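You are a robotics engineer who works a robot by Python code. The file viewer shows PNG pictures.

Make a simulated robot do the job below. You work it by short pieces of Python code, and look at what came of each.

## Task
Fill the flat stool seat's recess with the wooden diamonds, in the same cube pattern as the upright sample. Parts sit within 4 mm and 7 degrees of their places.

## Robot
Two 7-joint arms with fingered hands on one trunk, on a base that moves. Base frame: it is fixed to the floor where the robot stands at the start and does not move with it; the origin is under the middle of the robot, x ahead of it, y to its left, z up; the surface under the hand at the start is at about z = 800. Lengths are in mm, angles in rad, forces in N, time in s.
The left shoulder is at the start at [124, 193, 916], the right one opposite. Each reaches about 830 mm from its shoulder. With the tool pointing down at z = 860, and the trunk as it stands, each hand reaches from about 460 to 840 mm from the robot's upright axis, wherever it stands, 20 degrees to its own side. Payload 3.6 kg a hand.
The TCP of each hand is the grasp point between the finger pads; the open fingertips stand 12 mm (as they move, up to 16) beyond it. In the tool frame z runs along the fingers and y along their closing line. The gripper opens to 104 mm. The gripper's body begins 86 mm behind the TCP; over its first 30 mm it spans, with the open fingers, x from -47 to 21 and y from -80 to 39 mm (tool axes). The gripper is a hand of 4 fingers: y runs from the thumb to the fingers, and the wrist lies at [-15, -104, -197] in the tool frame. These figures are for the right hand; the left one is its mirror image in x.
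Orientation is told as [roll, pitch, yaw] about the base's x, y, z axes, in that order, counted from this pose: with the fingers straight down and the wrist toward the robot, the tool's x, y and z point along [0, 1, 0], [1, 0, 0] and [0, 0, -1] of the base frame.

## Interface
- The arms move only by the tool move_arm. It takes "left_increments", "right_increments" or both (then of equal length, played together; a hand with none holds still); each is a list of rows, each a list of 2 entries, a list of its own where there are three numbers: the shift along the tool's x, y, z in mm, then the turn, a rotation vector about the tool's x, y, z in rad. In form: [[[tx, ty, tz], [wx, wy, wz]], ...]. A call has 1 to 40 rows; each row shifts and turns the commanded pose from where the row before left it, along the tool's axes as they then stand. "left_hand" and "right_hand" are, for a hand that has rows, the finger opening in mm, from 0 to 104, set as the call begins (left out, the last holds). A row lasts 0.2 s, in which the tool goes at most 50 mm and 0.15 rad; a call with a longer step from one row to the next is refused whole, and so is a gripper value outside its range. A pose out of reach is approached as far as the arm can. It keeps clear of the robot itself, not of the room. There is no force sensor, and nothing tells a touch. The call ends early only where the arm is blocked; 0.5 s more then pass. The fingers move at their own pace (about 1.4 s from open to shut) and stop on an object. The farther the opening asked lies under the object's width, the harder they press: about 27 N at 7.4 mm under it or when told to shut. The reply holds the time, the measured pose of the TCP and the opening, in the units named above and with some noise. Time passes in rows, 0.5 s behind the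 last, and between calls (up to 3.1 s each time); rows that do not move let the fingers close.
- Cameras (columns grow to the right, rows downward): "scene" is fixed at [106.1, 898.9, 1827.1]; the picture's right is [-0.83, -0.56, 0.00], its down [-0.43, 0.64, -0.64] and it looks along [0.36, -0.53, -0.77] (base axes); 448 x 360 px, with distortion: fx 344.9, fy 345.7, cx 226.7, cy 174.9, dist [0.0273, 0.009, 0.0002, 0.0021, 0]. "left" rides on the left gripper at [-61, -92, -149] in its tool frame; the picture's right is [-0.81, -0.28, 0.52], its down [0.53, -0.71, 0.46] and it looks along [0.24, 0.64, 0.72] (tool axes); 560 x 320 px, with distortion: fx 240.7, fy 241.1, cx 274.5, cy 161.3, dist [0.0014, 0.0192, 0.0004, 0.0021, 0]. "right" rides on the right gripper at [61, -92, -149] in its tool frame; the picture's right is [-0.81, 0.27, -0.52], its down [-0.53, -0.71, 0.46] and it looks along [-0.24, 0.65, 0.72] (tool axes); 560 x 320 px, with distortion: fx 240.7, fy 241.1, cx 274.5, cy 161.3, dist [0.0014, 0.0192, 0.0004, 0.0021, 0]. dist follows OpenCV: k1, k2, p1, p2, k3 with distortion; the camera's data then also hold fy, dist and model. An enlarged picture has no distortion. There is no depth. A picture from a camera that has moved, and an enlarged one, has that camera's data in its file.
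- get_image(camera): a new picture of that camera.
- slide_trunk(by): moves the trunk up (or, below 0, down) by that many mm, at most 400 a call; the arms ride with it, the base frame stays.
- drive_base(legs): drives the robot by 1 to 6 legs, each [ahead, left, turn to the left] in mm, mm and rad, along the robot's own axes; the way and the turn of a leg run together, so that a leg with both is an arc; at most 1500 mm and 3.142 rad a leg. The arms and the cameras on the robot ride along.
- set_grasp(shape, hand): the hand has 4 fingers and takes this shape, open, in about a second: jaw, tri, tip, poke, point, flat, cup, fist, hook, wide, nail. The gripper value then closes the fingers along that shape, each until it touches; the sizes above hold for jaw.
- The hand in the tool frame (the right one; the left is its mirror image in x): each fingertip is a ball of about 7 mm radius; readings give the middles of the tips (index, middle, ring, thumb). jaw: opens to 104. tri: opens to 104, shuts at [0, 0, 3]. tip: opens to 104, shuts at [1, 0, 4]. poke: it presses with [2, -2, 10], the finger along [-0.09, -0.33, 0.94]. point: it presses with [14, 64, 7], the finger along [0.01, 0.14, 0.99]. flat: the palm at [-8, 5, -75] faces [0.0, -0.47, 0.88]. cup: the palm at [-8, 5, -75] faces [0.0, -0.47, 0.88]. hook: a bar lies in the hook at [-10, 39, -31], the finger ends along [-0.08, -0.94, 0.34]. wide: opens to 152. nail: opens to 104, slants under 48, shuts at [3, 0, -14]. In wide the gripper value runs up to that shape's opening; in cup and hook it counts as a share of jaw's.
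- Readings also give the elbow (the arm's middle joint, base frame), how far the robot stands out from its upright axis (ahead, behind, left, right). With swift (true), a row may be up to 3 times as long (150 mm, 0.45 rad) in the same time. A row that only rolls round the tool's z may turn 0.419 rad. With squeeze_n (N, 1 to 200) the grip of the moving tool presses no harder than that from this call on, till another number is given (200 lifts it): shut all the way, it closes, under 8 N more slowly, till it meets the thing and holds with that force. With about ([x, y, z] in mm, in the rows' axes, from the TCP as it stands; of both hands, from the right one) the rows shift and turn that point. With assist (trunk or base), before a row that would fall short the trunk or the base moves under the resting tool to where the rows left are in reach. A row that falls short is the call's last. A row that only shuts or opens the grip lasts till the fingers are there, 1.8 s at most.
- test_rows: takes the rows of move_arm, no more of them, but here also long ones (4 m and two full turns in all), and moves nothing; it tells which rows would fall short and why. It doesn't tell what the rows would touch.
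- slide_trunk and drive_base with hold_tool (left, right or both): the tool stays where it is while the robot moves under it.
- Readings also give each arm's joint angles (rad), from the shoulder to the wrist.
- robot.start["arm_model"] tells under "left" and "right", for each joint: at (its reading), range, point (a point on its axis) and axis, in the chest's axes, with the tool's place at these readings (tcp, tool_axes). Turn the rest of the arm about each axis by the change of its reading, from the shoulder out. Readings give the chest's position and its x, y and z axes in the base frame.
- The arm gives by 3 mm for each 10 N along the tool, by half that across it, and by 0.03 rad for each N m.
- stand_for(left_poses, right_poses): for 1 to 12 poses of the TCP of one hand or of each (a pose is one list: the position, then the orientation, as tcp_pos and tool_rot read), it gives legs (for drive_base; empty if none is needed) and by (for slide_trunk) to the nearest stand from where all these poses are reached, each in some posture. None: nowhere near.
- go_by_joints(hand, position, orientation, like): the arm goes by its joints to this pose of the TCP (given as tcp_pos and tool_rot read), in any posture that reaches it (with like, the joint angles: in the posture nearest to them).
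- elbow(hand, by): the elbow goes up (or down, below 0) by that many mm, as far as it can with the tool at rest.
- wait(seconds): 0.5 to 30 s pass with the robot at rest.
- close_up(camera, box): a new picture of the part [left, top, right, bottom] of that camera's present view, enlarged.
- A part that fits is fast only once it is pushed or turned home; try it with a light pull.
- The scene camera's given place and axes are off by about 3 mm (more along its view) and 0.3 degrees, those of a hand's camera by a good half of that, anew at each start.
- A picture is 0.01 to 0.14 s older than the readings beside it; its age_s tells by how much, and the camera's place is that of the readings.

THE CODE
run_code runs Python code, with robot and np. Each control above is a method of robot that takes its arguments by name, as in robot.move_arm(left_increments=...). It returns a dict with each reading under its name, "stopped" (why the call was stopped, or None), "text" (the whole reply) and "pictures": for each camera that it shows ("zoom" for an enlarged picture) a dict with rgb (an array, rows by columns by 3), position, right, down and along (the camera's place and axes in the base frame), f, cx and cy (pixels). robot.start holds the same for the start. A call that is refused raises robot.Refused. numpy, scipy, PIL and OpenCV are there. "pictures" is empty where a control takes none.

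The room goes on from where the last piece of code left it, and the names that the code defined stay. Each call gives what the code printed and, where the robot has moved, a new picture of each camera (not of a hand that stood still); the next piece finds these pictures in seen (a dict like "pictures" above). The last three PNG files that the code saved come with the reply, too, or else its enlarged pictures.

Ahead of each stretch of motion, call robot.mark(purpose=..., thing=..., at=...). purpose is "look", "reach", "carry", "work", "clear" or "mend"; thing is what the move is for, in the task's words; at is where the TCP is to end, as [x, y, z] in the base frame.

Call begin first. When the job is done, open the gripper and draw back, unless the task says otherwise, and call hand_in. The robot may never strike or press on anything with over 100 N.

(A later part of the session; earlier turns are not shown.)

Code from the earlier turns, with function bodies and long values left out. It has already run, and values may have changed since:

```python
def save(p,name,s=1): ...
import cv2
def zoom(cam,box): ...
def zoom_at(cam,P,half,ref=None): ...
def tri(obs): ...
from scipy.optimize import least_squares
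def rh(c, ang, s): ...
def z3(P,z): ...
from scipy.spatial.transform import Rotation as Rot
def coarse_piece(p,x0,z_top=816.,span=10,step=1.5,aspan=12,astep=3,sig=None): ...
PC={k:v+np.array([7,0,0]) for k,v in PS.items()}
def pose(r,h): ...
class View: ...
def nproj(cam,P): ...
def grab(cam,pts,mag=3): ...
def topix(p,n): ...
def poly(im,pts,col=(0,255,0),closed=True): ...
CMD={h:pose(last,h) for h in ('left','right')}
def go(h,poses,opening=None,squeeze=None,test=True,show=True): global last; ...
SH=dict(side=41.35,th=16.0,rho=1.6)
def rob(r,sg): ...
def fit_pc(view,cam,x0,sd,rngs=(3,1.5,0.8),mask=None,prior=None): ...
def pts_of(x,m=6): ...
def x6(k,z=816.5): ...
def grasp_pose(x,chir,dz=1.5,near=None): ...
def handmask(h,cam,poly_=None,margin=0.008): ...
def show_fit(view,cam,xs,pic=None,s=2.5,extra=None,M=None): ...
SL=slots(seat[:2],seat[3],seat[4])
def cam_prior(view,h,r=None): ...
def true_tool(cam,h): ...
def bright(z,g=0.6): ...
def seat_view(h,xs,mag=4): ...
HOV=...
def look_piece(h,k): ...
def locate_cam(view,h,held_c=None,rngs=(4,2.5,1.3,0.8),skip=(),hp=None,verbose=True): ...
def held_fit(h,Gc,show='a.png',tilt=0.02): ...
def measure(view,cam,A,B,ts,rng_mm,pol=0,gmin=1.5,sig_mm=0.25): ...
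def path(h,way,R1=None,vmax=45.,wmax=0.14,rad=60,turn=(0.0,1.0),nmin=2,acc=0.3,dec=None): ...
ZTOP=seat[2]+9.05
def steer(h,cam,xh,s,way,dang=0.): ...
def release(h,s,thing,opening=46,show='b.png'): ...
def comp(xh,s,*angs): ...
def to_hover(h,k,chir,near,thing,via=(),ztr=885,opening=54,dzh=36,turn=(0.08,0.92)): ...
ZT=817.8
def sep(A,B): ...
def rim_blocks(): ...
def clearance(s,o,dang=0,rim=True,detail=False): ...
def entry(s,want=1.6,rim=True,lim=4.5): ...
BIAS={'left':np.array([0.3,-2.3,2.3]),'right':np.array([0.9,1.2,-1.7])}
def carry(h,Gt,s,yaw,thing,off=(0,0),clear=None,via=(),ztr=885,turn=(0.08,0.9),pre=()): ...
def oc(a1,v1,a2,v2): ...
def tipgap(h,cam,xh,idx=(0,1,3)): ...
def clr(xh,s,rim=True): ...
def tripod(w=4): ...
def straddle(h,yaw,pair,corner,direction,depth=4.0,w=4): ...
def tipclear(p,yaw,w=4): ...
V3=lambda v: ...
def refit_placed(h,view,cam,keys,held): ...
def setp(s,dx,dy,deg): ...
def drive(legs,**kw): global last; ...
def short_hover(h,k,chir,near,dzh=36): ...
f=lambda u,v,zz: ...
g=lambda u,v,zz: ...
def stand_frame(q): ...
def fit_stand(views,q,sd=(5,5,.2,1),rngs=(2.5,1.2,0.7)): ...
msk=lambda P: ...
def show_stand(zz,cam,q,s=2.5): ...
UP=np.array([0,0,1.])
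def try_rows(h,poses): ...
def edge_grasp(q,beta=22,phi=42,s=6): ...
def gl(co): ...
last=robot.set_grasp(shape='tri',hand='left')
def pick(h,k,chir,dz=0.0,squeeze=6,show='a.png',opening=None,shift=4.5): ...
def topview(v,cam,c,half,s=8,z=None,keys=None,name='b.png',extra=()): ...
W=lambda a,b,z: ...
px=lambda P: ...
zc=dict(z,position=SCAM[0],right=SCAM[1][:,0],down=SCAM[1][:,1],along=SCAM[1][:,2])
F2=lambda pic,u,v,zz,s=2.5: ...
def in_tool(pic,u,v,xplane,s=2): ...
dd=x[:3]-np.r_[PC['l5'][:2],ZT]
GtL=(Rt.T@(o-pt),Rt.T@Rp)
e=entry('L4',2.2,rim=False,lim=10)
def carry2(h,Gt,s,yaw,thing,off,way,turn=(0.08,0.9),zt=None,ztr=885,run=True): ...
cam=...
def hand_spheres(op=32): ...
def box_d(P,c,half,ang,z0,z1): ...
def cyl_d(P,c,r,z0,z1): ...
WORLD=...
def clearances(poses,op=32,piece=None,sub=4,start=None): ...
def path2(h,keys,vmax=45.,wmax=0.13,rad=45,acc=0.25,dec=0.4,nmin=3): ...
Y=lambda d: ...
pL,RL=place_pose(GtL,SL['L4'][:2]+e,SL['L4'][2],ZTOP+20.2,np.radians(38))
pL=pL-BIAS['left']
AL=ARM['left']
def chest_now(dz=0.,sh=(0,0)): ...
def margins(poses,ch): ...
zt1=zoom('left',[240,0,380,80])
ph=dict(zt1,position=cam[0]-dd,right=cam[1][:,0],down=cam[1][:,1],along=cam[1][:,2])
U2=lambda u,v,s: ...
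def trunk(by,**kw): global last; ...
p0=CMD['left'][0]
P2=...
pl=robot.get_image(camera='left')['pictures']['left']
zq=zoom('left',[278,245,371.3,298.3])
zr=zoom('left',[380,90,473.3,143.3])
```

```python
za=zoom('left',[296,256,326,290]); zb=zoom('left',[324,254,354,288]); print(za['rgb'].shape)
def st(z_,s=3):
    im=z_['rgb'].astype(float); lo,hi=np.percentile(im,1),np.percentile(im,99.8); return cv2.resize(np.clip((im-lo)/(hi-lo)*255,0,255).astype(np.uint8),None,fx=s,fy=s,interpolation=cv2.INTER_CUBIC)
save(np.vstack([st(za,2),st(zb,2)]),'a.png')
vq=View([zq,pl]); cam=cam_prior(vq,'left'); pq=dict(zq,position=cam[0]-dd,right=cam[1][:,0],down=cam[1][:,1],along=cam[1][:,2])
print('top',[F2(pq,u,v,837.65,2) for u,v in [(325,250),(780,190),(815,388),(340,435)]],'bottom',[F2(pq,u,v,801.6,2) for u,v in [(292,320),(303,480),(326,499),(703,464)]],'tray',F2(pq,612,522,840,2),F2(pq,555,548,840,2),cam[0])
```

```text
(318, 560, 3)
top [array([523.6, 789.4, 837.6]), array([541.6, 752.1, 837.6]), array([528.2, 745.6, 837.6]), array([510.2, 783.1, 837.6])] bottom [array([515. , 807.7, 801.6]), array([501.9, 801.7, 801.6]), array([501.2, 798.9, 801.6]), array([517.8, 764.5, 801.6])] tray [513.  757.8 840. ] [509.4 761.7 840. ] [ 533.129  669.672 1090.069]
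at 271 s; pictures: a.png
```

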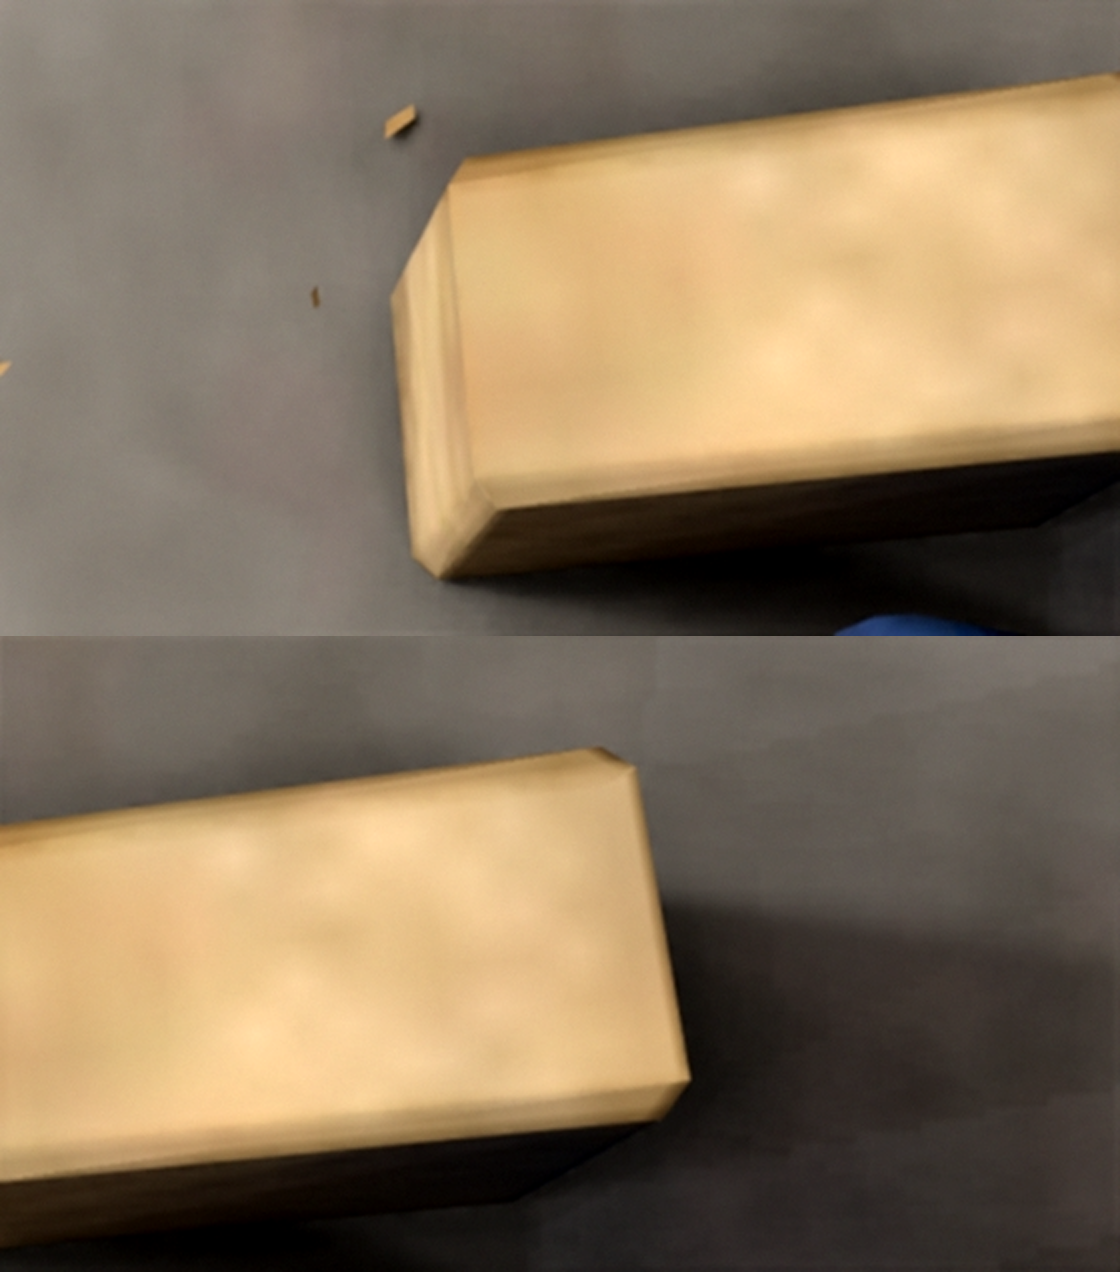

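```python
q=np.array([521.4+dd[0],777.3+dd[1],np.radians(-64.3),-1.3+dd[2]])
q=fit_stand([(vq,cam,None)],q,sd=(1.5,1.5,.05,1),rngs=(2,1.2,0.8)); print(q,np.degrees(q[2])); save(show_stand(zq,cam,q,2),'a.png')
def edge_grasp2(q,beta=22,phi=25,s=5):
    o,Rp,c,u,n=stand_frame(q); b,ph=np.radians([beta,phi])
    y=np.cos(b)*u-np.sin(b)*UP; w1=np.sin(b)*u+np.cos(b)*UP; zt=-(np.cos(ph)*w1-np.sin(ph)*n); R=np.c_[np.cross(y,zt),y,zt]
    return c+s*(0.5*u+0.866*UP)-R@np.array([-0.4,-1.0,3.5]),R
tri_spheres=hand_spheres
def tip_spheres(op=32):
    S=tri_spheres(op); S[0,0]=-0.5; S[1,0]=-2; S[2,0]=-5; S[5]=(9,-3,-50,7); S[6]=(9,10,-38,9); S[7]=(9,30,-48,10); return S
hand_spheres=tip_spheres
WORLD['tray']=lambda P:box_d(P,[463.5+dd[0],650+dd[1]],[56-7,111-7],0.048,801,833)-7
for phi in (20,28,35,42):
    pg,Rg=edge_grasp2(q,phi=phi); print(phi,clearances([(pg,Rg)],op=52,start=(pg-Rg[:,2]*50,Rg),sub=10),margins([(pg-Rg[:,2]*50,Rg),(pg,Rg)],chest_now()),(pg+Rg@AL.wt).round())
for psi in (-30,-10,10,30):
    Rs=Y(psi)@Rot.from_rotvec([0,np.radians(-47),0]).as_matrix()
    print(psi,[(xy,margins([(np.r_[xy,813],Rs),(np.r_[xy,818],Y(psi))],chest_now())) for xy in ([560,330],[620,330],[640,400])])
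```

```text
[(('V', 0), 4, np.float64(0.21)), (('B', 2), 15, np.float64(0.13)), (('V', 2), 4, np.float64(0.01)), (('B', 3), 19, np.float64(-0.18))]
[520.895 777.422  -1.105  -3.473] -63.30776407403901
20 {'block': (43.8, 0, (27, 32, -52)), 'tray': (5.6, 0, (-5, 48, -34))} [0.34, 0.49] [ 463.  772. 1039.]
28 {'tray': (-0.4, 0, (-5, 48, -34))} [0.25, 0.43] [ 438.  763. 1030.]
35 {'tray': (-6.0, 0, (-5, 48, -34))} [0.2, 0.38] [ 417.  757. 1020.]
42 {'tray': (-12.4, 0, (-5, 48, -34))} [0.17, 0.36] [ 396.  752. 1007.]
-30 [([560, 330], [0.63, 0.3]), ([620, 330], [0.85, 0.48]), ([640, 400], [0.95, 0.48])]
-10 [([560, 330], [0.44, 0.31]), ([620, 330], [0.62, 0.48]), ([640, 400], [0.7, 0.45])]
10 [([560, 330], [0.32, 0.37]), ([620, 330], [0.47, 0.54]), ([640, 400], [0.51, 0.47])]
30 [([560, 330], [0.3, 0.35]), ([620, 330], [0.42, 0.46]), ([640, 400], [0.41, 0.49])]
at 271 s; pictures: a.png
```

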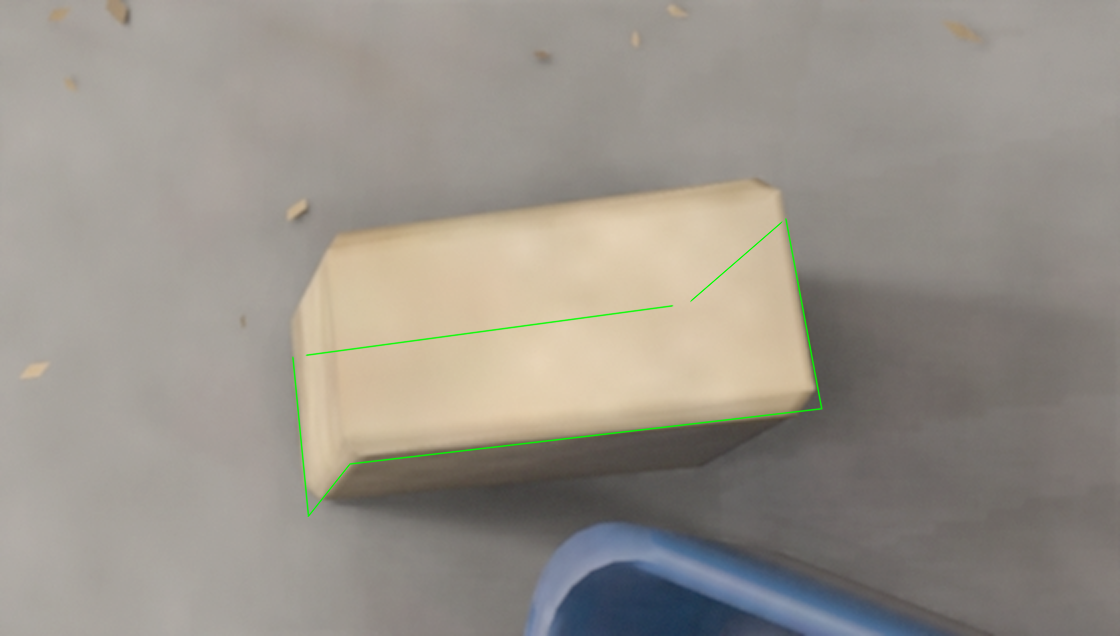

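```python
from scipy.spatial import ConvexHull
def verts(c,Rp,ch=1.3,h1=7.45):
    V=rh([0,0],0,SH['side']); Vi=V*(1-ch/18.03)
    return c+np.r_[z3(V,h1),z3(V,-h1),z3(Vi,h1+ch),z3(Vi,-h1-ch)]@Rp.T
def hull_edges(Vx,cam):
    H=ConvexHull(nproj(cam,Vx)).vertices; return [(a,b) for a,b in zip(H,np.roll(H,-1)) if np.linalg.norm(Vx[a]-Vx[b])>8]
def fit_hull(view,cam,fn,q,sd,rngs=(2,1.2,0.7),mask=None,gmin=5):
    q=np.array(q,float); q0=q.copy()
    for rng in rngs:
        Vx=fn(q); M=[]
        for a,b in hull_edges(Vx,cam):
            ts=np.linspace(.1,.9,int(np.linalg.norm(Vx[a]-Vx[b])/2.2))
            if mask is not None: ts=ts[mask(Vx[a]+ts[:,None]*(Vx[b]-Vx[a]))]
            if not len(ts): continue
            ts,n_,nr,G,dep=measure(view,cam,Vx[a],Vx[b],ts,rng,0,gmin,sig_mm=0.15)
            if len(ts): M.append((a,b,ts,n_,nr,dep))
        def res(y):
            Vy=fn(y); return [((nproj(cam,Vy[a]+ts[:,None]*(Vy[b]-Vy[a]))-n_)*nr).sum(1)*dep for a,b,ts,n_,nr,dep in M]
        q=least_squares(lambda y:np.r_[rob(np.concatenate(res(y)),max(.1,rng/6)),(y-q0)/np.array(sd)],q,x_scale=np.array(sd)).x
    print([(int(m_[0]),int(m_[1]),len(r_),round(float(np.median(r_)),2)) for m_,r_ in zip(M,res(q))]); return q
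def show_hull(zz,cam,Vx,s=2,g=.75):
    im=cv2.resize(bright(zz,g),None,fx=s,fy=s,interpolation=cv2.INTER_CUBIC); n_=nproj(cam,Vx)
    poly(im,(topix(zz,n_[ConvexHull(n_).vertices])+.5)*s-.5); return im
sv=lambda q:verts(stand_frame(q)[2],stand_frame(q)[1],*q[4:6])
q=fit_hull(vq,cam,sv,[521.4+dd[0],777.3+dd[1],np.radians(-64.3),-1.3+dd[2],1.3,7.45],[2,2,.05,1,.3,.3]); print(q,np.degrees(q[2])); save(show_hull(zq,cam,sv(q)),'b.png')
pg,Rg=edge_grasp2(q,phi=17); ph_=pg-Rg[:,2]*52
P_=path2('left',[(ph_-Rg[:,2]*30,Rg),(ph_,Rg)],rad=20,acc=0.3,dec=0.35)
hand_spheres=tri_spheres; print(len(P_),clearances(P_,op=66),clearances([P_[-1]],op=104,start=P_[-1]),margins(P_,chest_now())); hand_spheres=tip_spheres
t=try_rows('left',P_+[(pg,Rg)]); print(t)
```

```text
[(11, 8, 17, -0.01), (0, 4, 6, 0.15), (12, 13, 16, -0.03), (13, 14, 17, 0.04), (6, 2, 6, -0.0), (2, 3, 18, 0.02)]
[522.201 778.13   -1.125  -3.617   1.436   7.636] -64.44922136604788
22 {'block': (42.1, 11, (9, 38, 4)), 'red': (10.4, 7, (-9, 51, -34)), 'trig': (19.4, 9, (-9, 45, -13)), 'tray': (8.2, 21, (-9, 38, 4))} {'tray': (9.9, 0, (-9, 57, 4))} [0.23, 0.23, 0.23, 0.23, 0.23, 0.23, 0.23, 0.24, 0.24, 0.25, 0.26, 0.27, 0.28, 0.28, 0.29, 0.3, 0.31, 0.31, 0.32, 0.34, 0.36, 0.38]
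every row is in reach
left fingertips at the last pose, as now bent (base frame): [[515.0, 768.0, 816.0], [531.0, 774.0, 821.0], [535.0, 761.0, 882.0], [519.0, 778.0, 823.0]]
at 271 s; pictures: scene, b.png
```

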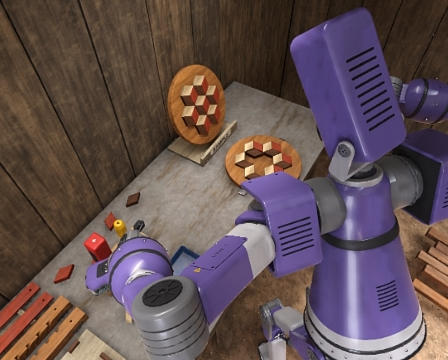

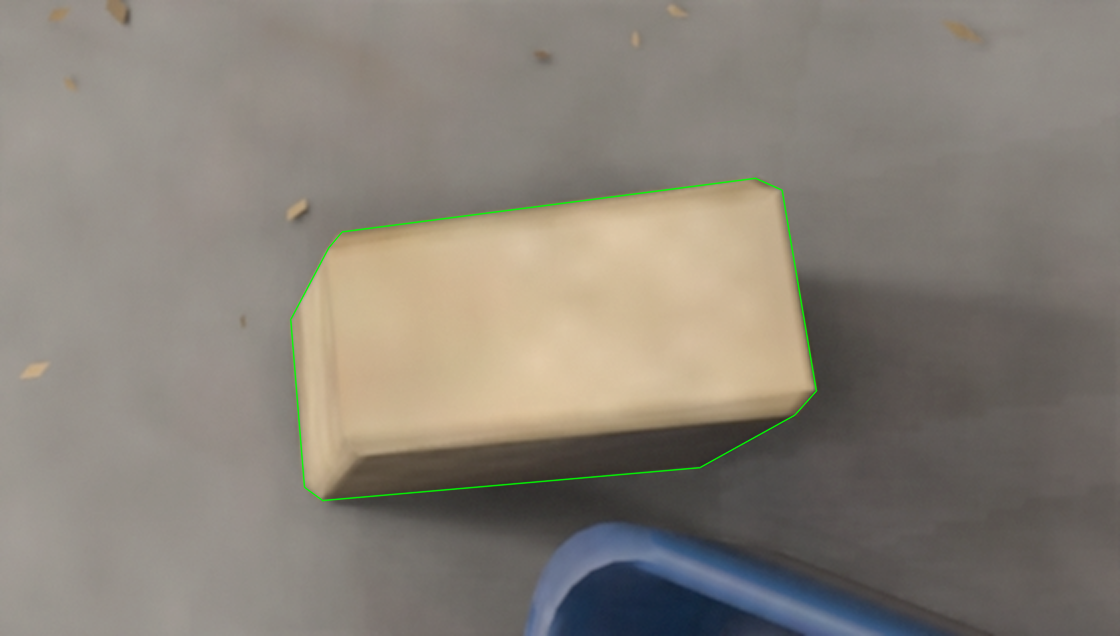

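```python
R_a=CMD['left'][1]; mid=R_a@Rot.from_rotvec(0.3*Rot.from_matrix(R_a.T@Rg).as_rotvec()).as_matrix()
ph_=pg-Rg[:,2]*56
P_=path2('left',[([525,778,935],mid),(ph_-Rg[:,2]*25,Rg),(ph_,Rg)],rad=20,acc=0.2,dec=0.25,wmax=0.145)
hand_spheres=tri_spheres; print(len(P_),clearances(P_,op=66)); hand_spheres=tip_spheres
robot.mark(purpose='mend',thing='dropped light wooden diamond',at=pg.tolist())
go('left',P_,opening=66)
last=robot.set_grasp(shape='tip',hand='left'); print(last['left_fingertips'],last['left_elbow'],last['left_joint angles'])
v=grab('left',sv(q),5); cam=cam_prior(v,'left'); zz=zoom_at('left',stand_frame(q)[2],75,v.pics[-1])
sv4=lambda q:verts(stand_frame(q)[2],stand_frame(q)[1],1.5,7.5)
q2=fit_hull(v,cam,sv4,q[:4],[3,3,.05,2],rngs=(3.5,2,1,0.7),mask=handmask('left',cam,HOV)); print(q2,np.degrees(q2[2])); save(show_hull(zz,cam,sv4(q2)),'a.png')
```

```text
18 {'red': (30.4, 6, (-9, 51, -34)), 'trig': (35.2, 10, (9, 51, -34)), 'tray': (10.6, 17, (-9, 38, 4))}
left t 275.1 n 18 tcp [514.1 747.1 872.8] err [-3.44 -1.33 -0.03] rot err [-7.5 -2.9  4.1] w 64.9 stop None
[[0.9, 58.2, 2.0], [9.0, -4.1, -42.4], [24.8, -7.1, -56.1], [-0.1, -58.7, 0.8]] [355.2, 770.3, 1358.7] [0.796, 2.222, -1.564, 2.152, 0.143, 0.003, 0.763]
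[(0, 4, 6, 0.43), (12, 13, 8, -0.01), (13, 14, 17, -0.04), (6, 2, 6, 0.09), (2, 3, 18, -0.02), (11, 8, 13, -0.03)]
[522.042 776.487  -1.116  -1.57 ] -63.91750441874555
at 279 s; pictures: scene, left, a.png
```

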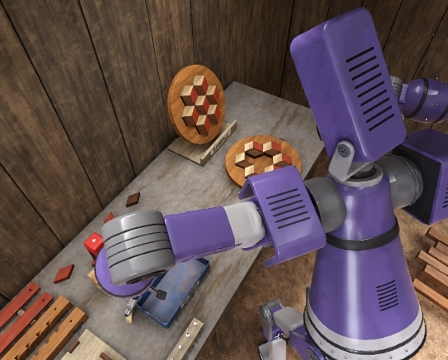

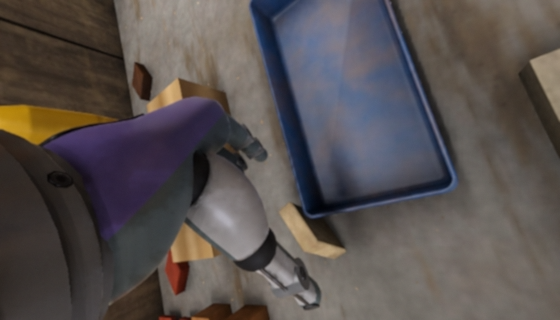

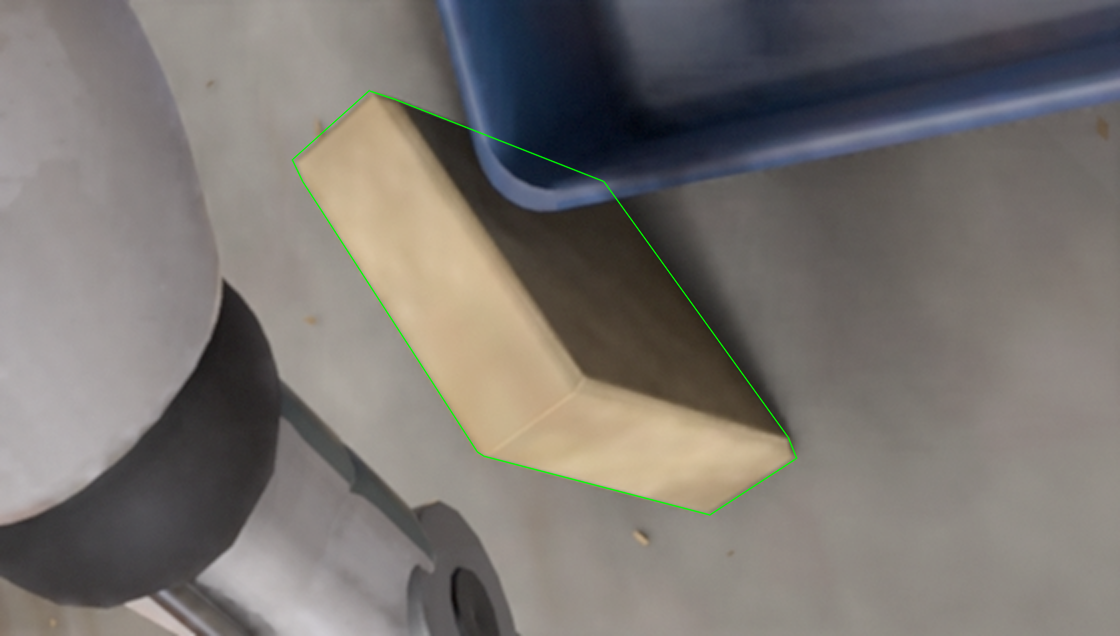

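```python
pt,Rt=true_tool(cam,'left'); pg,Rg2=edge_grasp2(q2,phi=17,s=5.5)
pc=pg+CMD['left'][0]-pt; Rc=Rg2@Rt.T@CMD['left'][1]; print(clearances([(pg,Rg2)],op=52,start=(pg-Rg2[:,2]*40,Rg2),sub=10))
go('left',path('left',[pc-Rc[:,2]*38,pc],Rc,vmax=13,rad=12,turn=(0,.5),nmin=7),opening=52); print(last['left_joint angles'])
v=grab('left',sv4(q2),5); cam=cam_prior(v,'left'); zz=zoom_at('left',stand_frame(q2)[2],85,v.pics[-1])
q3=fit_hull(v,cam,sv4,q2,[2,2,.03,1.5],rngs=(2.5,1.2,0.7),mask=handmask('left',cam)); print(q3)
pt,Rt=true_tool(cam,'left'); T=pt+np.array(last['left_fingertips'])[[0,3]]@Rt.T
o,Rp,c,u,n=stand_frame(q3); m=0.866*u-0.5*UP; w=0.5*u+0.866*UP
print('tips in (m,w,n)',((T-c)@np.c_[m,w,n]).round(1),'over table',T[:,2]-7-801.6-q3[3]); save(show_hull(zz,cam,sv4(q3)),'a.png')
```

```text
{'block': (40.3, 0, (27, 32, -52)), 'tray': (8.4, 0, (-5, 48, -34))}
left t 283.6 n 7 tcp [524.4 773.  824.3] err [-1.92 -0.21 -1.18] rot err [-8.9  3.6  2.2] w 52.1 stop None
[0.902, 2.068, -1.691, 1.984, 0.124, 0.005, 0.737]
[(0, 4, 3, 0.05), (12, 13, 2, -0.05), (13, 14, 17, -0.0), (6, 2, 6, 0.04), (2, 3, 3, -0.14)]
[522.382 776.475  -1.122  -4.094]
tips in (m,w,n) [[ 32.4   9.3   0.7]
 [-33.7   2.2   0. ]] over table [ 2.937 29.783]
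at 284 s; pictures: scene, left, a.png
```

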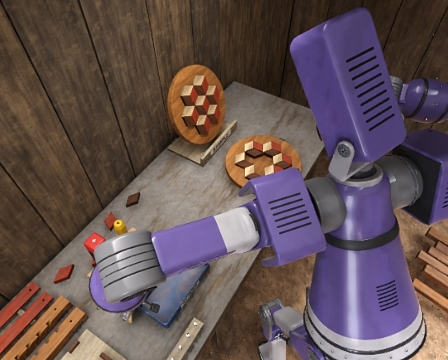

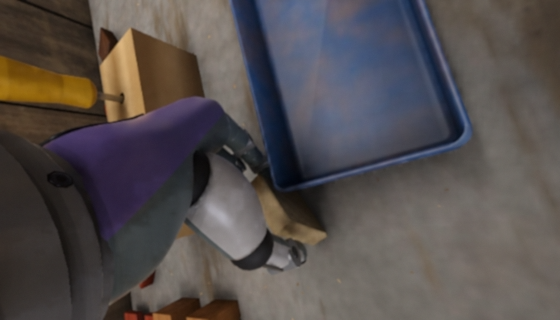

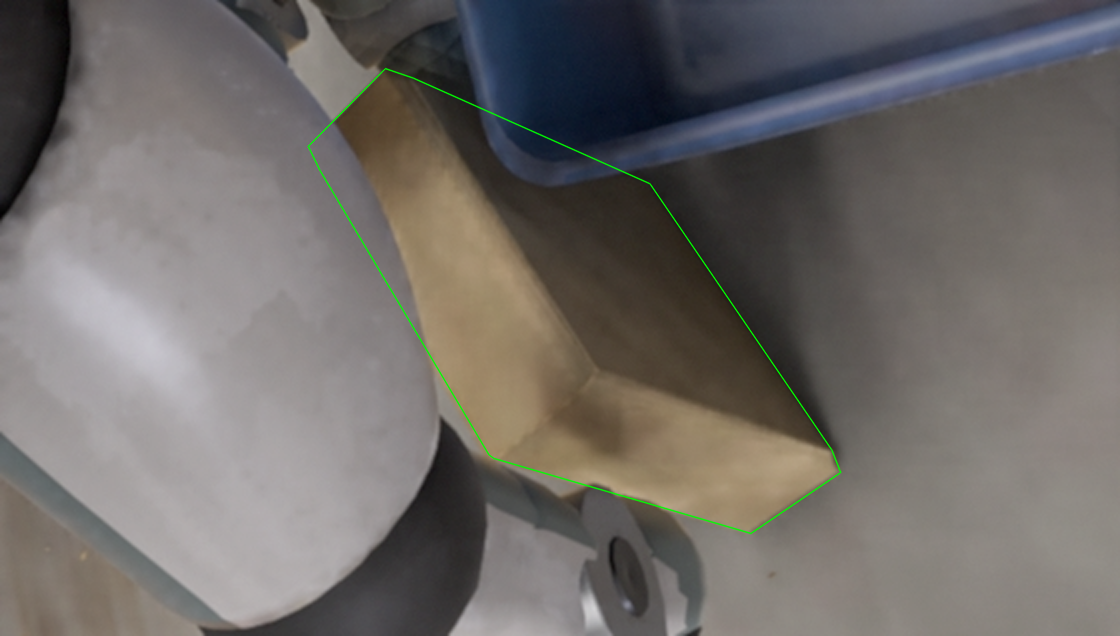

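```python
go('left',[CMD['left']],opening=0,squeeze=6); print(last['left_fingertips'])
v=grab('left',sv4(q3),5); cam=cam_prior(v,'left')
q4=fit_hull(v,cam,sv4,q3,[2,2,.03,1.0],rngs=(2.5,1.2,0.7),mask=handmask('left',cam)); print(q4)
pt,Rt=true_tool(cam,'left'); T=pt+np.array(last['left_fingertips'])[[0,3]]@Rt.T
o,Rp,c,u,n=stand_frame(q4); m=0.866*u-0.5*UP; w=0.5*u+0.866*UP
print('tips in (m,w,n)',((T-c)@np.c_[m,w,n]).round(1))
ct=Rt.T@(c-pt); Rpt=Rt.T@Rp
Rs=Y(10)@Rot.from_rotvec([0,np.radians(-52),0]).as_matrix(); print('normal at set-down',-Rs@Rpt[:,2])
low=lambda p_,R_:verts(p_+R_@ct,R_@Rpt,1.5,7.5)[:,2].min()
pset=np.array([620,335,809.0])-Rs@ct; p0,R_a=CMD['left']; print('low at set',low(pset,Rs))
Rm_=R_a@Rot.from_rotvec(0.3*Rot.from_matrix(R_a.T@Rs).as_rotvec()).as_matrix()
B=path2('left',[(p0+[4,2,62],R_a),([545,690,895],R_a),([565,560,895],Rm_),(pset+[0,0,62],Rs),(pset+[0,0,22],Rs)],rad=30,acc=0.22,dec=0.3,vmax=42)
print(len(B),clearances(B,piece=(ct+Rpt[:,2]*8,Rpt)),margins(B,chest_now())); t=try_rows('left',B+[(pset,Rs),(pset+[0,0,45],Y(10))]); print(t)
```

```text
left t 285.3 n 1 tcp [524.4 772.9 824.5] err [-1.92 -0.31 -0.98] rot err [-5.   2.4  1. ] w 28.1 stop None
[[0.0, 21.8, 4.1], [8.9, -4.6, -51.7], [24.3, -6.1, -59.6], [-0.5, -24.4, 3.0]]
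[(0, 4, 3, -0.02), (12, 13, 5, 0.01), (13, 14, 17, -0.02), (6, 2, 6, 0.03), (2, 3, 3, -0.13)]
[523.025 775.766  -1.122  -3.96 ]
tips in (m,w,n) [[ 20.7   7.9   0.6]
 [-25.2   2.5  -0.7]]
normal at set-down [ 0.054 -0.361  0.931]
low at set 790.9074971012647
25 {'block': (36.9, 0, (27, 32, -52)), 'red': (42.8, 3, (27, 32, -52)), 'trig': (34.6, 3, (27, 32, -52)), 'yellow': (38.0, 6, (27, 32, -52)), 'tray': (1.6, 0, (-2, 0, 9))} [0.51, 0.49, 0.45, 0.37, 0.29, 0.27, 0.26, 0.26, 0.25, 0.25, 0.25, 0.26, 0.26, 0.26, 0.26, 0.26, 0.26, 0.27, 0.28, 0.29, 0.3, 0.34, 0.38, 0.41, 0.43]
every row is in reach
left fingertips at the last pose, as now bent (base frame): [[638.0, 345.0, 856.0], [611.0, 350.0, 912.0], [605.0, 365.0, 920.0], [592.0, 337.0, 857.0]]
at 285 s; pictures: scene, left, 1428_zoom.png, 1429_zoom.png
```

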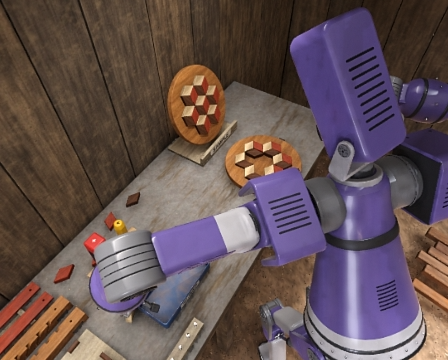

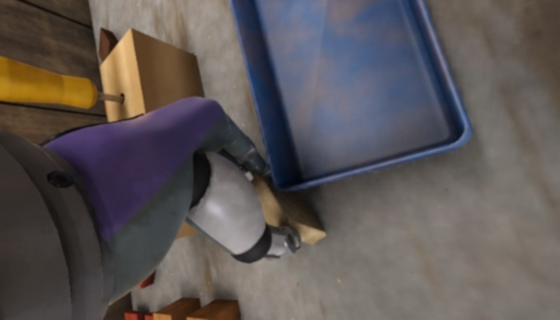

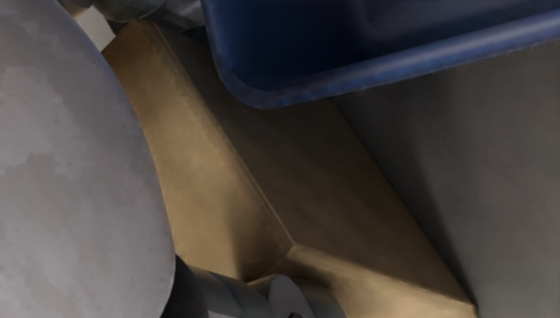

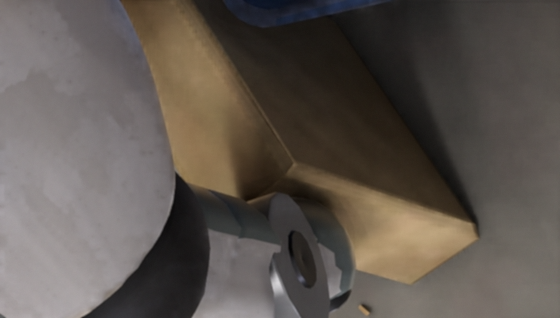

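```python
B=path2('left',[(p0+[10,5,62],R_a),([548,690,895],R_a),([565,560,895],Rm_),(pset+[0,0,62],Rs),(pset+[0,0,19],Rs)],rad=30,acc=0.22,dec=0.3,vmax=42)
robot.mark(purpose='mend',thing='dropped light wooden diamond',at=pset.tolist())
go('left',B); print(last['left_fingertips'],last['left_joint angles'])
v=seat_view('left',[]); camS=locate_cam(v,'left',verbose=False); ptS,RtS=true_tool(camS,'left'); cS=ptS+RtS@ct
print('centre',cS,'normal',-RtS@Rpt[:,2],'low',low(ptS,RtS))
zz=zoom_at('left',cS,85,v.pics[-1]); save(show_hull(zz,camS,verts(cS,RtS@Rpt,1.5,7.5)),'a.png')
```

```text
left t 290.7 n 25 tcp [617.3 340.3 834.3] err [-1.12 -2.6   2.28] rot err [-7.1 -2.3  2.5] w 28.0 stop None
[[0.0, 21.8, 4.1], [9.6, -3.0, -57.2], [24.7, -4.3, -65.8], [0.2, -24.3, 3.1]] [1.065, 1.3, -1.494, 2.084, -0.506, -0.827, 3.03]
cam corr [ 1.01 -1.23  0.11] [1.7 1.5 0.8] sd [0.72 1.   0.68] n 63 inl 56
centre [620.285 330.769 829.818] normal [ 0.054 -0.357  0.933] low 811.8213093572216
at 291 s; pictures: scene, left, a.png
```

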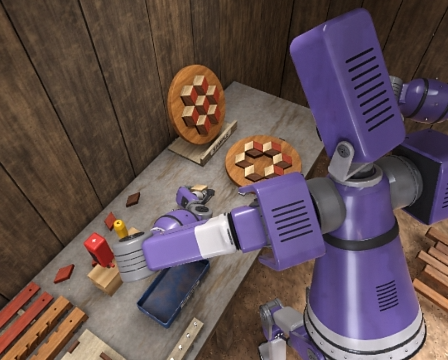

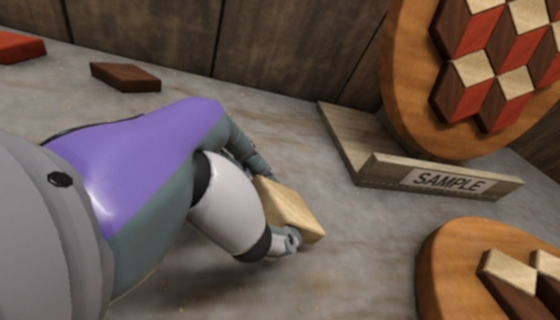

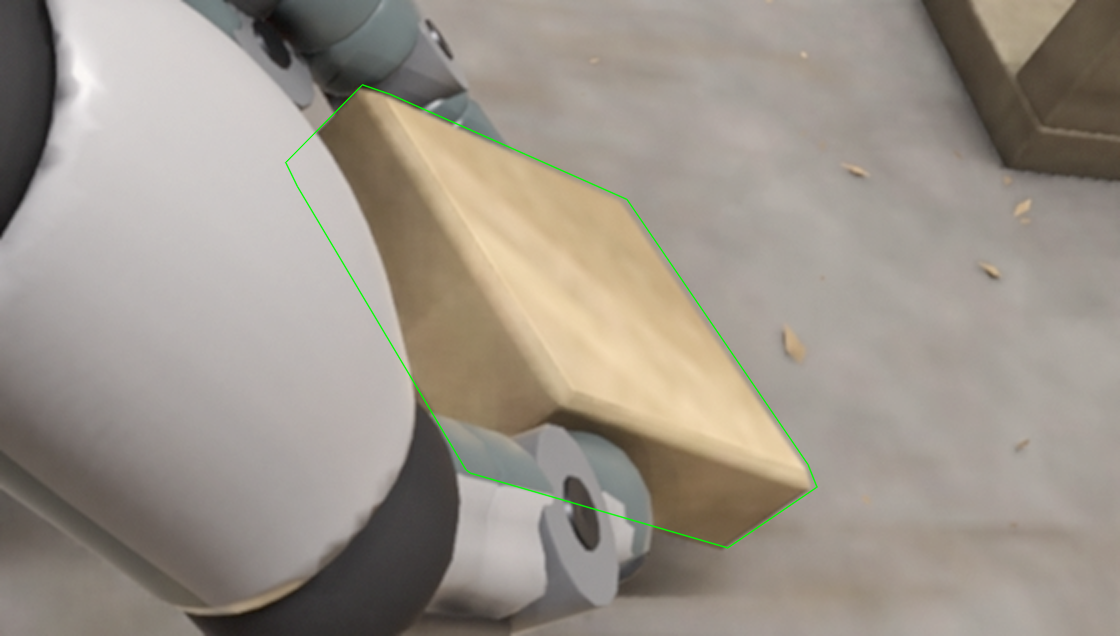

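```python
p0,R_a=CMD['left']; lean=Y(10)[:,0]
go('left',[(p0+[0,0,-5],R_a),(p0+[0,0,-11],R_a),(p0+lean*1.5+[0,0,-15.5],R_a),(p0+lean*3.5+[0,0,-19],R_a),(p0+lean*4.3+[0,0,-20.5],R_a)]); print(last['left_fingertips'])
z1=zoom_at('left',cS-[0,0,20],85)
go('left',[CMD['left']],opening=54)
z2=zoom_at('left',cS-[0,0,20],85); save(np.hstack([cv2.resize(bright(k_,.8),None,fx=1.5,fy=1.5,interpolation=cv2.INTER_CUBIC) for k_ in (z1,z2)]),'b.png')
Lx=(RtS@Rpt)[:,0]; al=np.arctan2(Lx[1],Lx[0]); print(np.degrees(al))
vg=grab('left',pts_of(np.r_[cS[:2]+lean[:2]*4,ZT,al,0,0],12),6); cam=cam_prior(vg,'left'); pz=dict(z2,position=cam[0],right=cam[1][:,0],down=cam[1][:,1],along=cam[1][:,2])
xc,_=coarse_piece(pz,np.r_[cS[:2]+lean[:2]*4,al],ZT-1,span=7,step=1,aspan=10,astep=2); x1=np.array([xc[0],xc[1],ZT-1,xc[2],0,0])
x1,info,sd,M=fit_pc(vg,cam,x1,[2,2,1.5,.1,.004,.004],rngs=(2,1.2,0.7),mask=handmask('left',cam)); print(x1[:3],np.degrees(x1[3]),info)
z2['rgb']=bright(z2,.8); save(show_fit(vg,cam,[x1],z2,2),'a.png')
```

```text
left t 292.0 n 5 tcp [616.5 345.9 813.9] err [-1.17 -1.24  2.38] rot err [-7.  -3.3  0.5] w 27.3 stop None
[[-0.1, 21.1, 4.9], [9.6, -3.0, -57.2], [24.7, -4.3, -65.8], [0.2, -24.3, 3.1]]
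left t 293.5 n 1 tcp [616.5 346.  813.9] err [-1.17 -1.14  2.38] rot err [-7.  -3.3  0.5] w 54.1 stop None
60.297554419470764
[615.894 339.687 818.758] 64.78165182581027 {'B1': '6/7', 'T2': '19/19', 'T3': '16/16'}
at 294 s; pictures: scene, left, b.png, a.png
```

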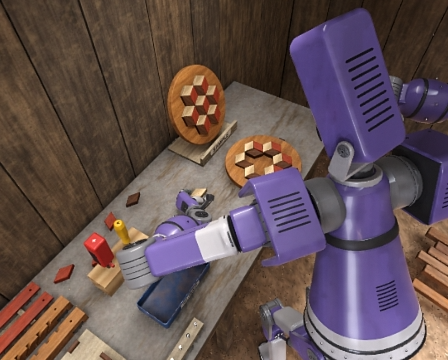

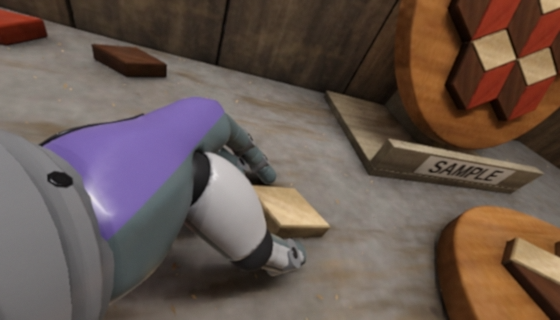

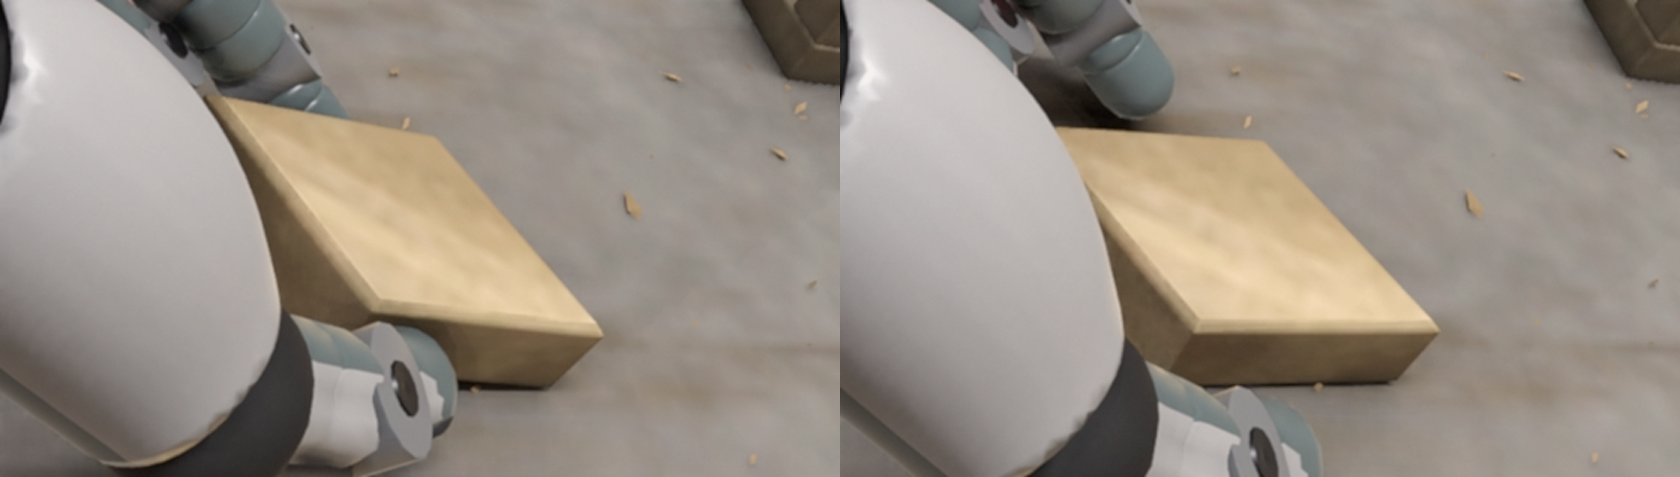

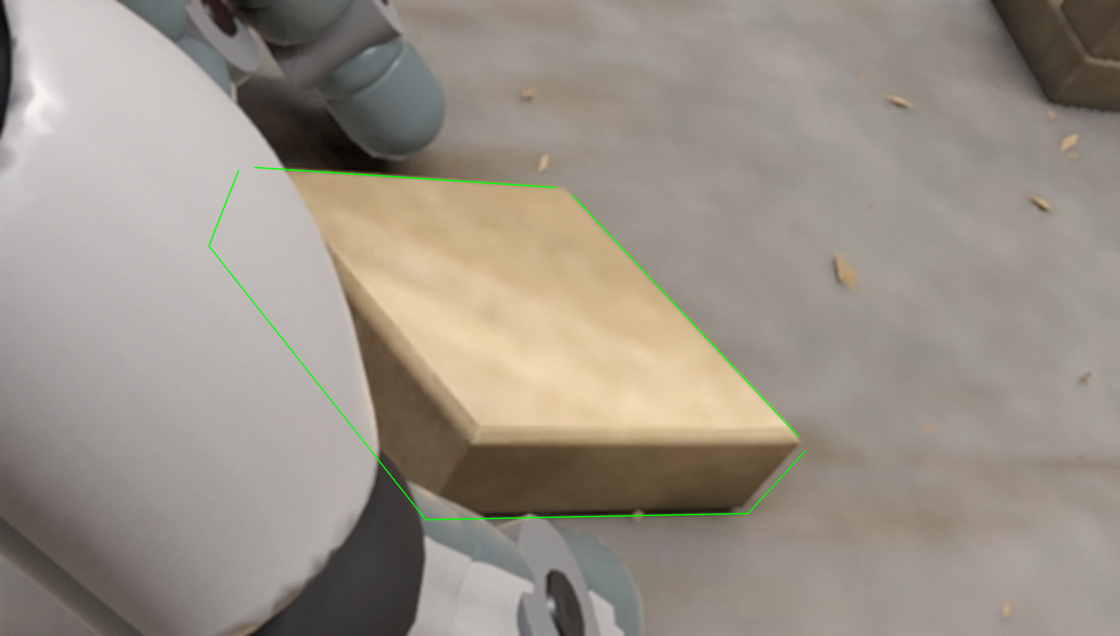

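```python
PC['l5']=np.array([x1[0],x1[1],x1[3]]); hand_spheres=tri_spheres
p,R=grasp_pose(x6('l5',ZT),1,near=np.radians(5)); p0,R_a=CMD['left']; p=p+[1.2,1.2,0]
P_=path('left',[p0-R_a[:,2]*6+[0,0,16],[p[0],p[1],ZT+36]],R,rad=10,turn=(0.15,1.0),wmax=0.14)
pL=np.r_[SL['L4'][:2]+e,ZTOP+18]
print(try_rows('left',P_+[(p,R),(p+[0,0,50],R),(pL+[0,0,20],Y(32.6)),(pL-[0,0,20],Y(32.6))]))
robot.mark(purpose='mend',thing='dropped light wooden diamond',at=p.tolist())
go('left',P_)
last=robot.set_grasp(shape='tri',hand='left'); print(last['left_fingertips'],last['left_joint angles'],last['left_elbow'])
x,v,cam,zz=look_piece('left','l5'); zz['rgb']=bright(zz); save(show_fit(v,cam,[x],zz,2),'a.png')
```

```text
every row is in reach
left fingertips at the last pose, as now bent (base frame): [[537.0, 103.0, 831.0], [500.0, 90.0, 884.0], [489.0, 102.0, 892.0], [479.0, 66.0, 833.0]]
left t 296.1 n 11 tcp [615.7 343.8 855.8] err [-1.02 -1.57  2.  ] rot err [-3.8 -2.3  1.5] w 54.3 stop None
[[-8.4, 57.9, 2.8], [9.2, 55.8, 4.8], [24.4, -7.1, -56.1], [-0.1, -59.9, 1.5]] [1.325, 1.021, -1.285, 2.115, 0.482, -1.616, 1.78] [515.6, 641.0, 1091.8]
l5 seen [617.43 338.37 818.14] 64.47 vs map [ 1.5 -1.3] {'T0': '19/19', 'B1': '17/19', 'V1': '2/4', 'T2': '19/19', 'V2': '4/4', 'T3': '19/19'}
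at 297 s; pictures: scene, left, a.png
```

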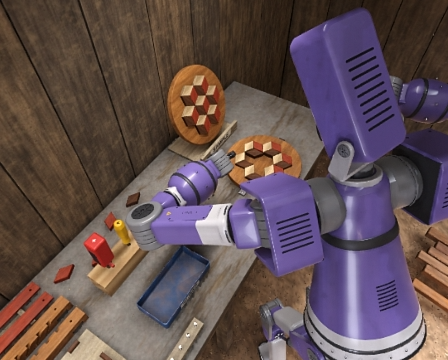

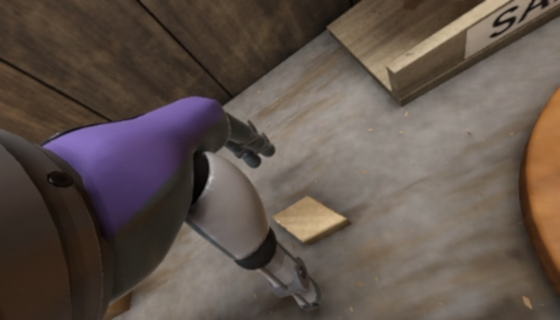

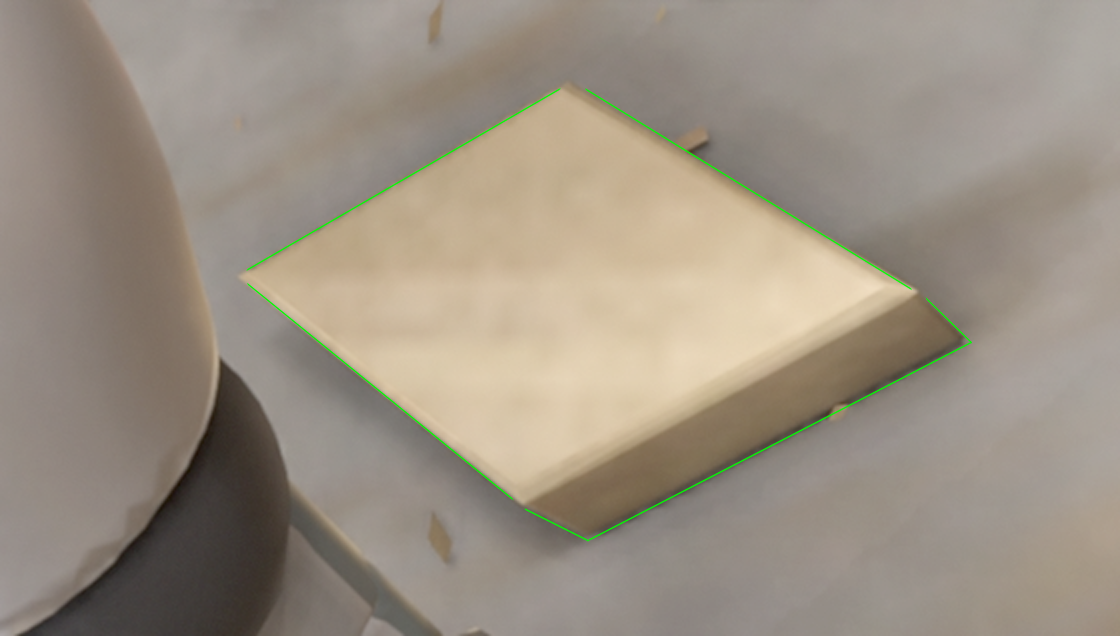

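```python
GtL,GcL=pick('left','l5',1,dz=-2.3,opening=54,shift=4.8)
print(last['left_joint angles'])
```

```text
l5 seen [617.42 338.37 818.14] 64.47 vs map [ 1.5 -1.3] {'T0': '19/19', 'B1': '17/19', 'V1': '2/4', 'T2': '19/19', 'V2': '4/4', 'T3': '19/19'}
left t 298.7 n 4 tcp [617.2 342.5 815.7] err [-1.09 -2.2   1.54] rot err [-5.1  0.6 -0.6] w 55.8 stop None
left t 300.0 n 1 tcp [617.4 342.7 816.1] err [-0.89 -2.    1.94] rot err [-5.1  0.6 -0.6] w 32.3 stop None
[[-8.1, 21.9, 4.3], [8.9, 21.8, 4.3], [24.4, -7.1, -56.1], [0.6, -26.5, 2.8]]
held [616.13 338.12 818.91] 63.86 {'B1': '14/14', 'T2': '19/19', 'V2': '4/4', 'T3': '12/12'} in tool [-4.46 -2.1  -2.34]
[1.258, 0.99, -1.312, 2.035, 0.401, -1.536, 1.796]
at 300 s; pictures: scene, left, a.png
```

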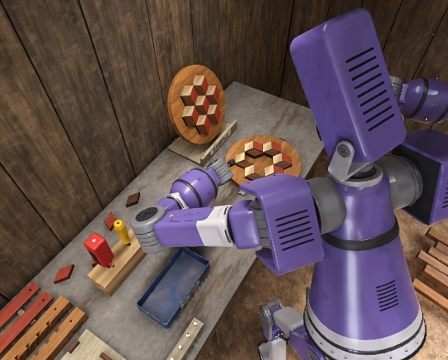

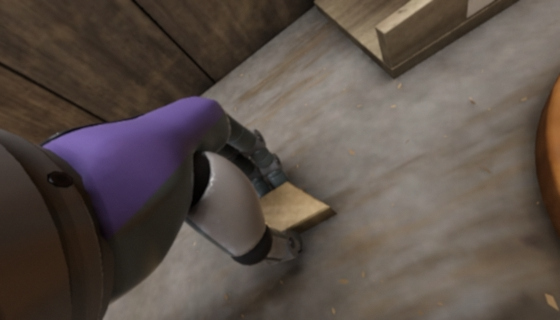

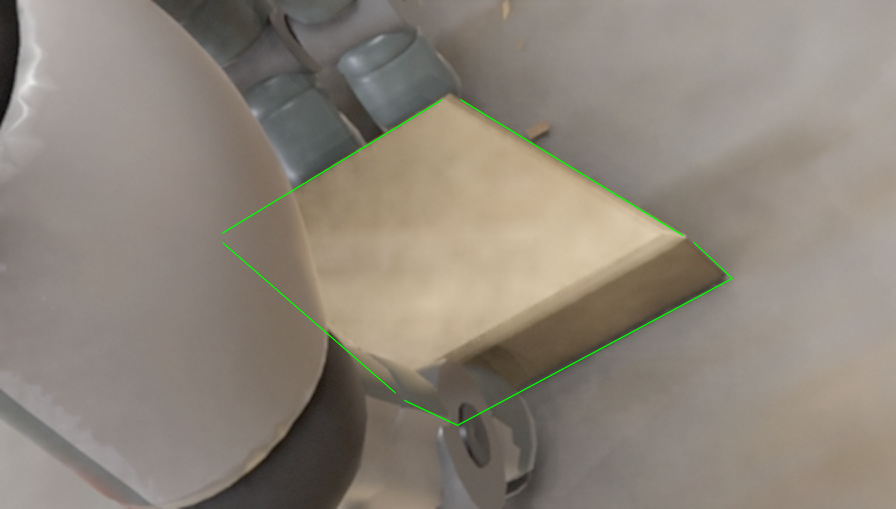

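```python
BIAS['left']=np.array([-1.0,-2.5,1.8]); p0=CMD['left'][0]
ok=carry2('left',GtL,'L4',32,'light wooden diamond',e,[[p0[0],p0[1],872]],turn=(0.12,0.85),zt=ZTOP+22,ztr=872)
if ok:
    xh,vp,cam=held_fit('left',GcL); comp(xh,'L4',-30,30); refit_placed('left',vp,cam,['D2'],[xh]); clr(xh,'L4',False); print(tipgap('left',cam,xh))
```

```text
11 33.1 every row is in reach
left fingertips at the last pose, as now bent (base frame): [[532.0, 97.0, 833.0], [522.0, 112.0, 833.0], [489.0, 110.0, 893.0], [487.0, 78.0, 834.0]]
left t 302.7 n 11 tcp [509.7  92.2 856.4] err [-1.07 -1.24  3.95] rot err [-9.1  1.2 -2.8] w 30.2 stop None
[[-8.1, 21.9, 4.3], [8.9, 21.8, 4.3], [25.4, -3.8, -65.5], [-0.8, -24.7, 3.2]] [1.717, 0.009, -1.653, 1.241, 0.906, -1.899, 2.431] [472.7, 325.9, 1107.0]
cam corr [-0.46 -2.21  1.09] [1.4 0.4 0.3] sd [0.06 0.05 0.08] n 415 inl 352
    | R5.T0:0.4 R5.T1:0.0 R5.T3:0.1 L5.T2:-0.1 L5.T3:-0.1 R2.T0:0.3 R2.T1:0.1 L2.B0:0.3 L2.T2:-0.0 L2.T3:-0.1 R6.T0:0.0 D6.T0:-0.1 D3.T0:0.1 D3.T1:0.2 D5.T0:-0.2 D5.T1:0.1 L6.T0:-0.1 L6.B2:0.1 L6.T3:0.1 L7.B2:-0.2 L7.T3:-0.2 L1.B1:-0.1 L1.T2:-0.0 L1.T3:0.1 D2.T0:-0.0 D2.B1:-0.7 D2.T3:-0.4
held [511.52  85.65 858.69] 93.75 slip [ 1.56  0.8  -0.49] [ 1.18 -1.24  0.87] {'B1': '14/14', 'T2': '19/19', 'V2': '4/4', 'T3': '12/12'} sd [0.12 0.13 0.33]
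along {-30: -7.38, 30: -3.13} deg 1.11 top over tops 24.1 tilt [-1.3  1.2]
D2 off [-5.29  0.88] deg -3.13 {'T0': '16/19', 'B1': '0/2', 'T3': '7/19', 'V3': '0/1'} sd [0.12 0.07]
clear {'D2': 0.55}
[13.229 13.291 11.974]
at 303 s; pictures: scene, left, a.png
```

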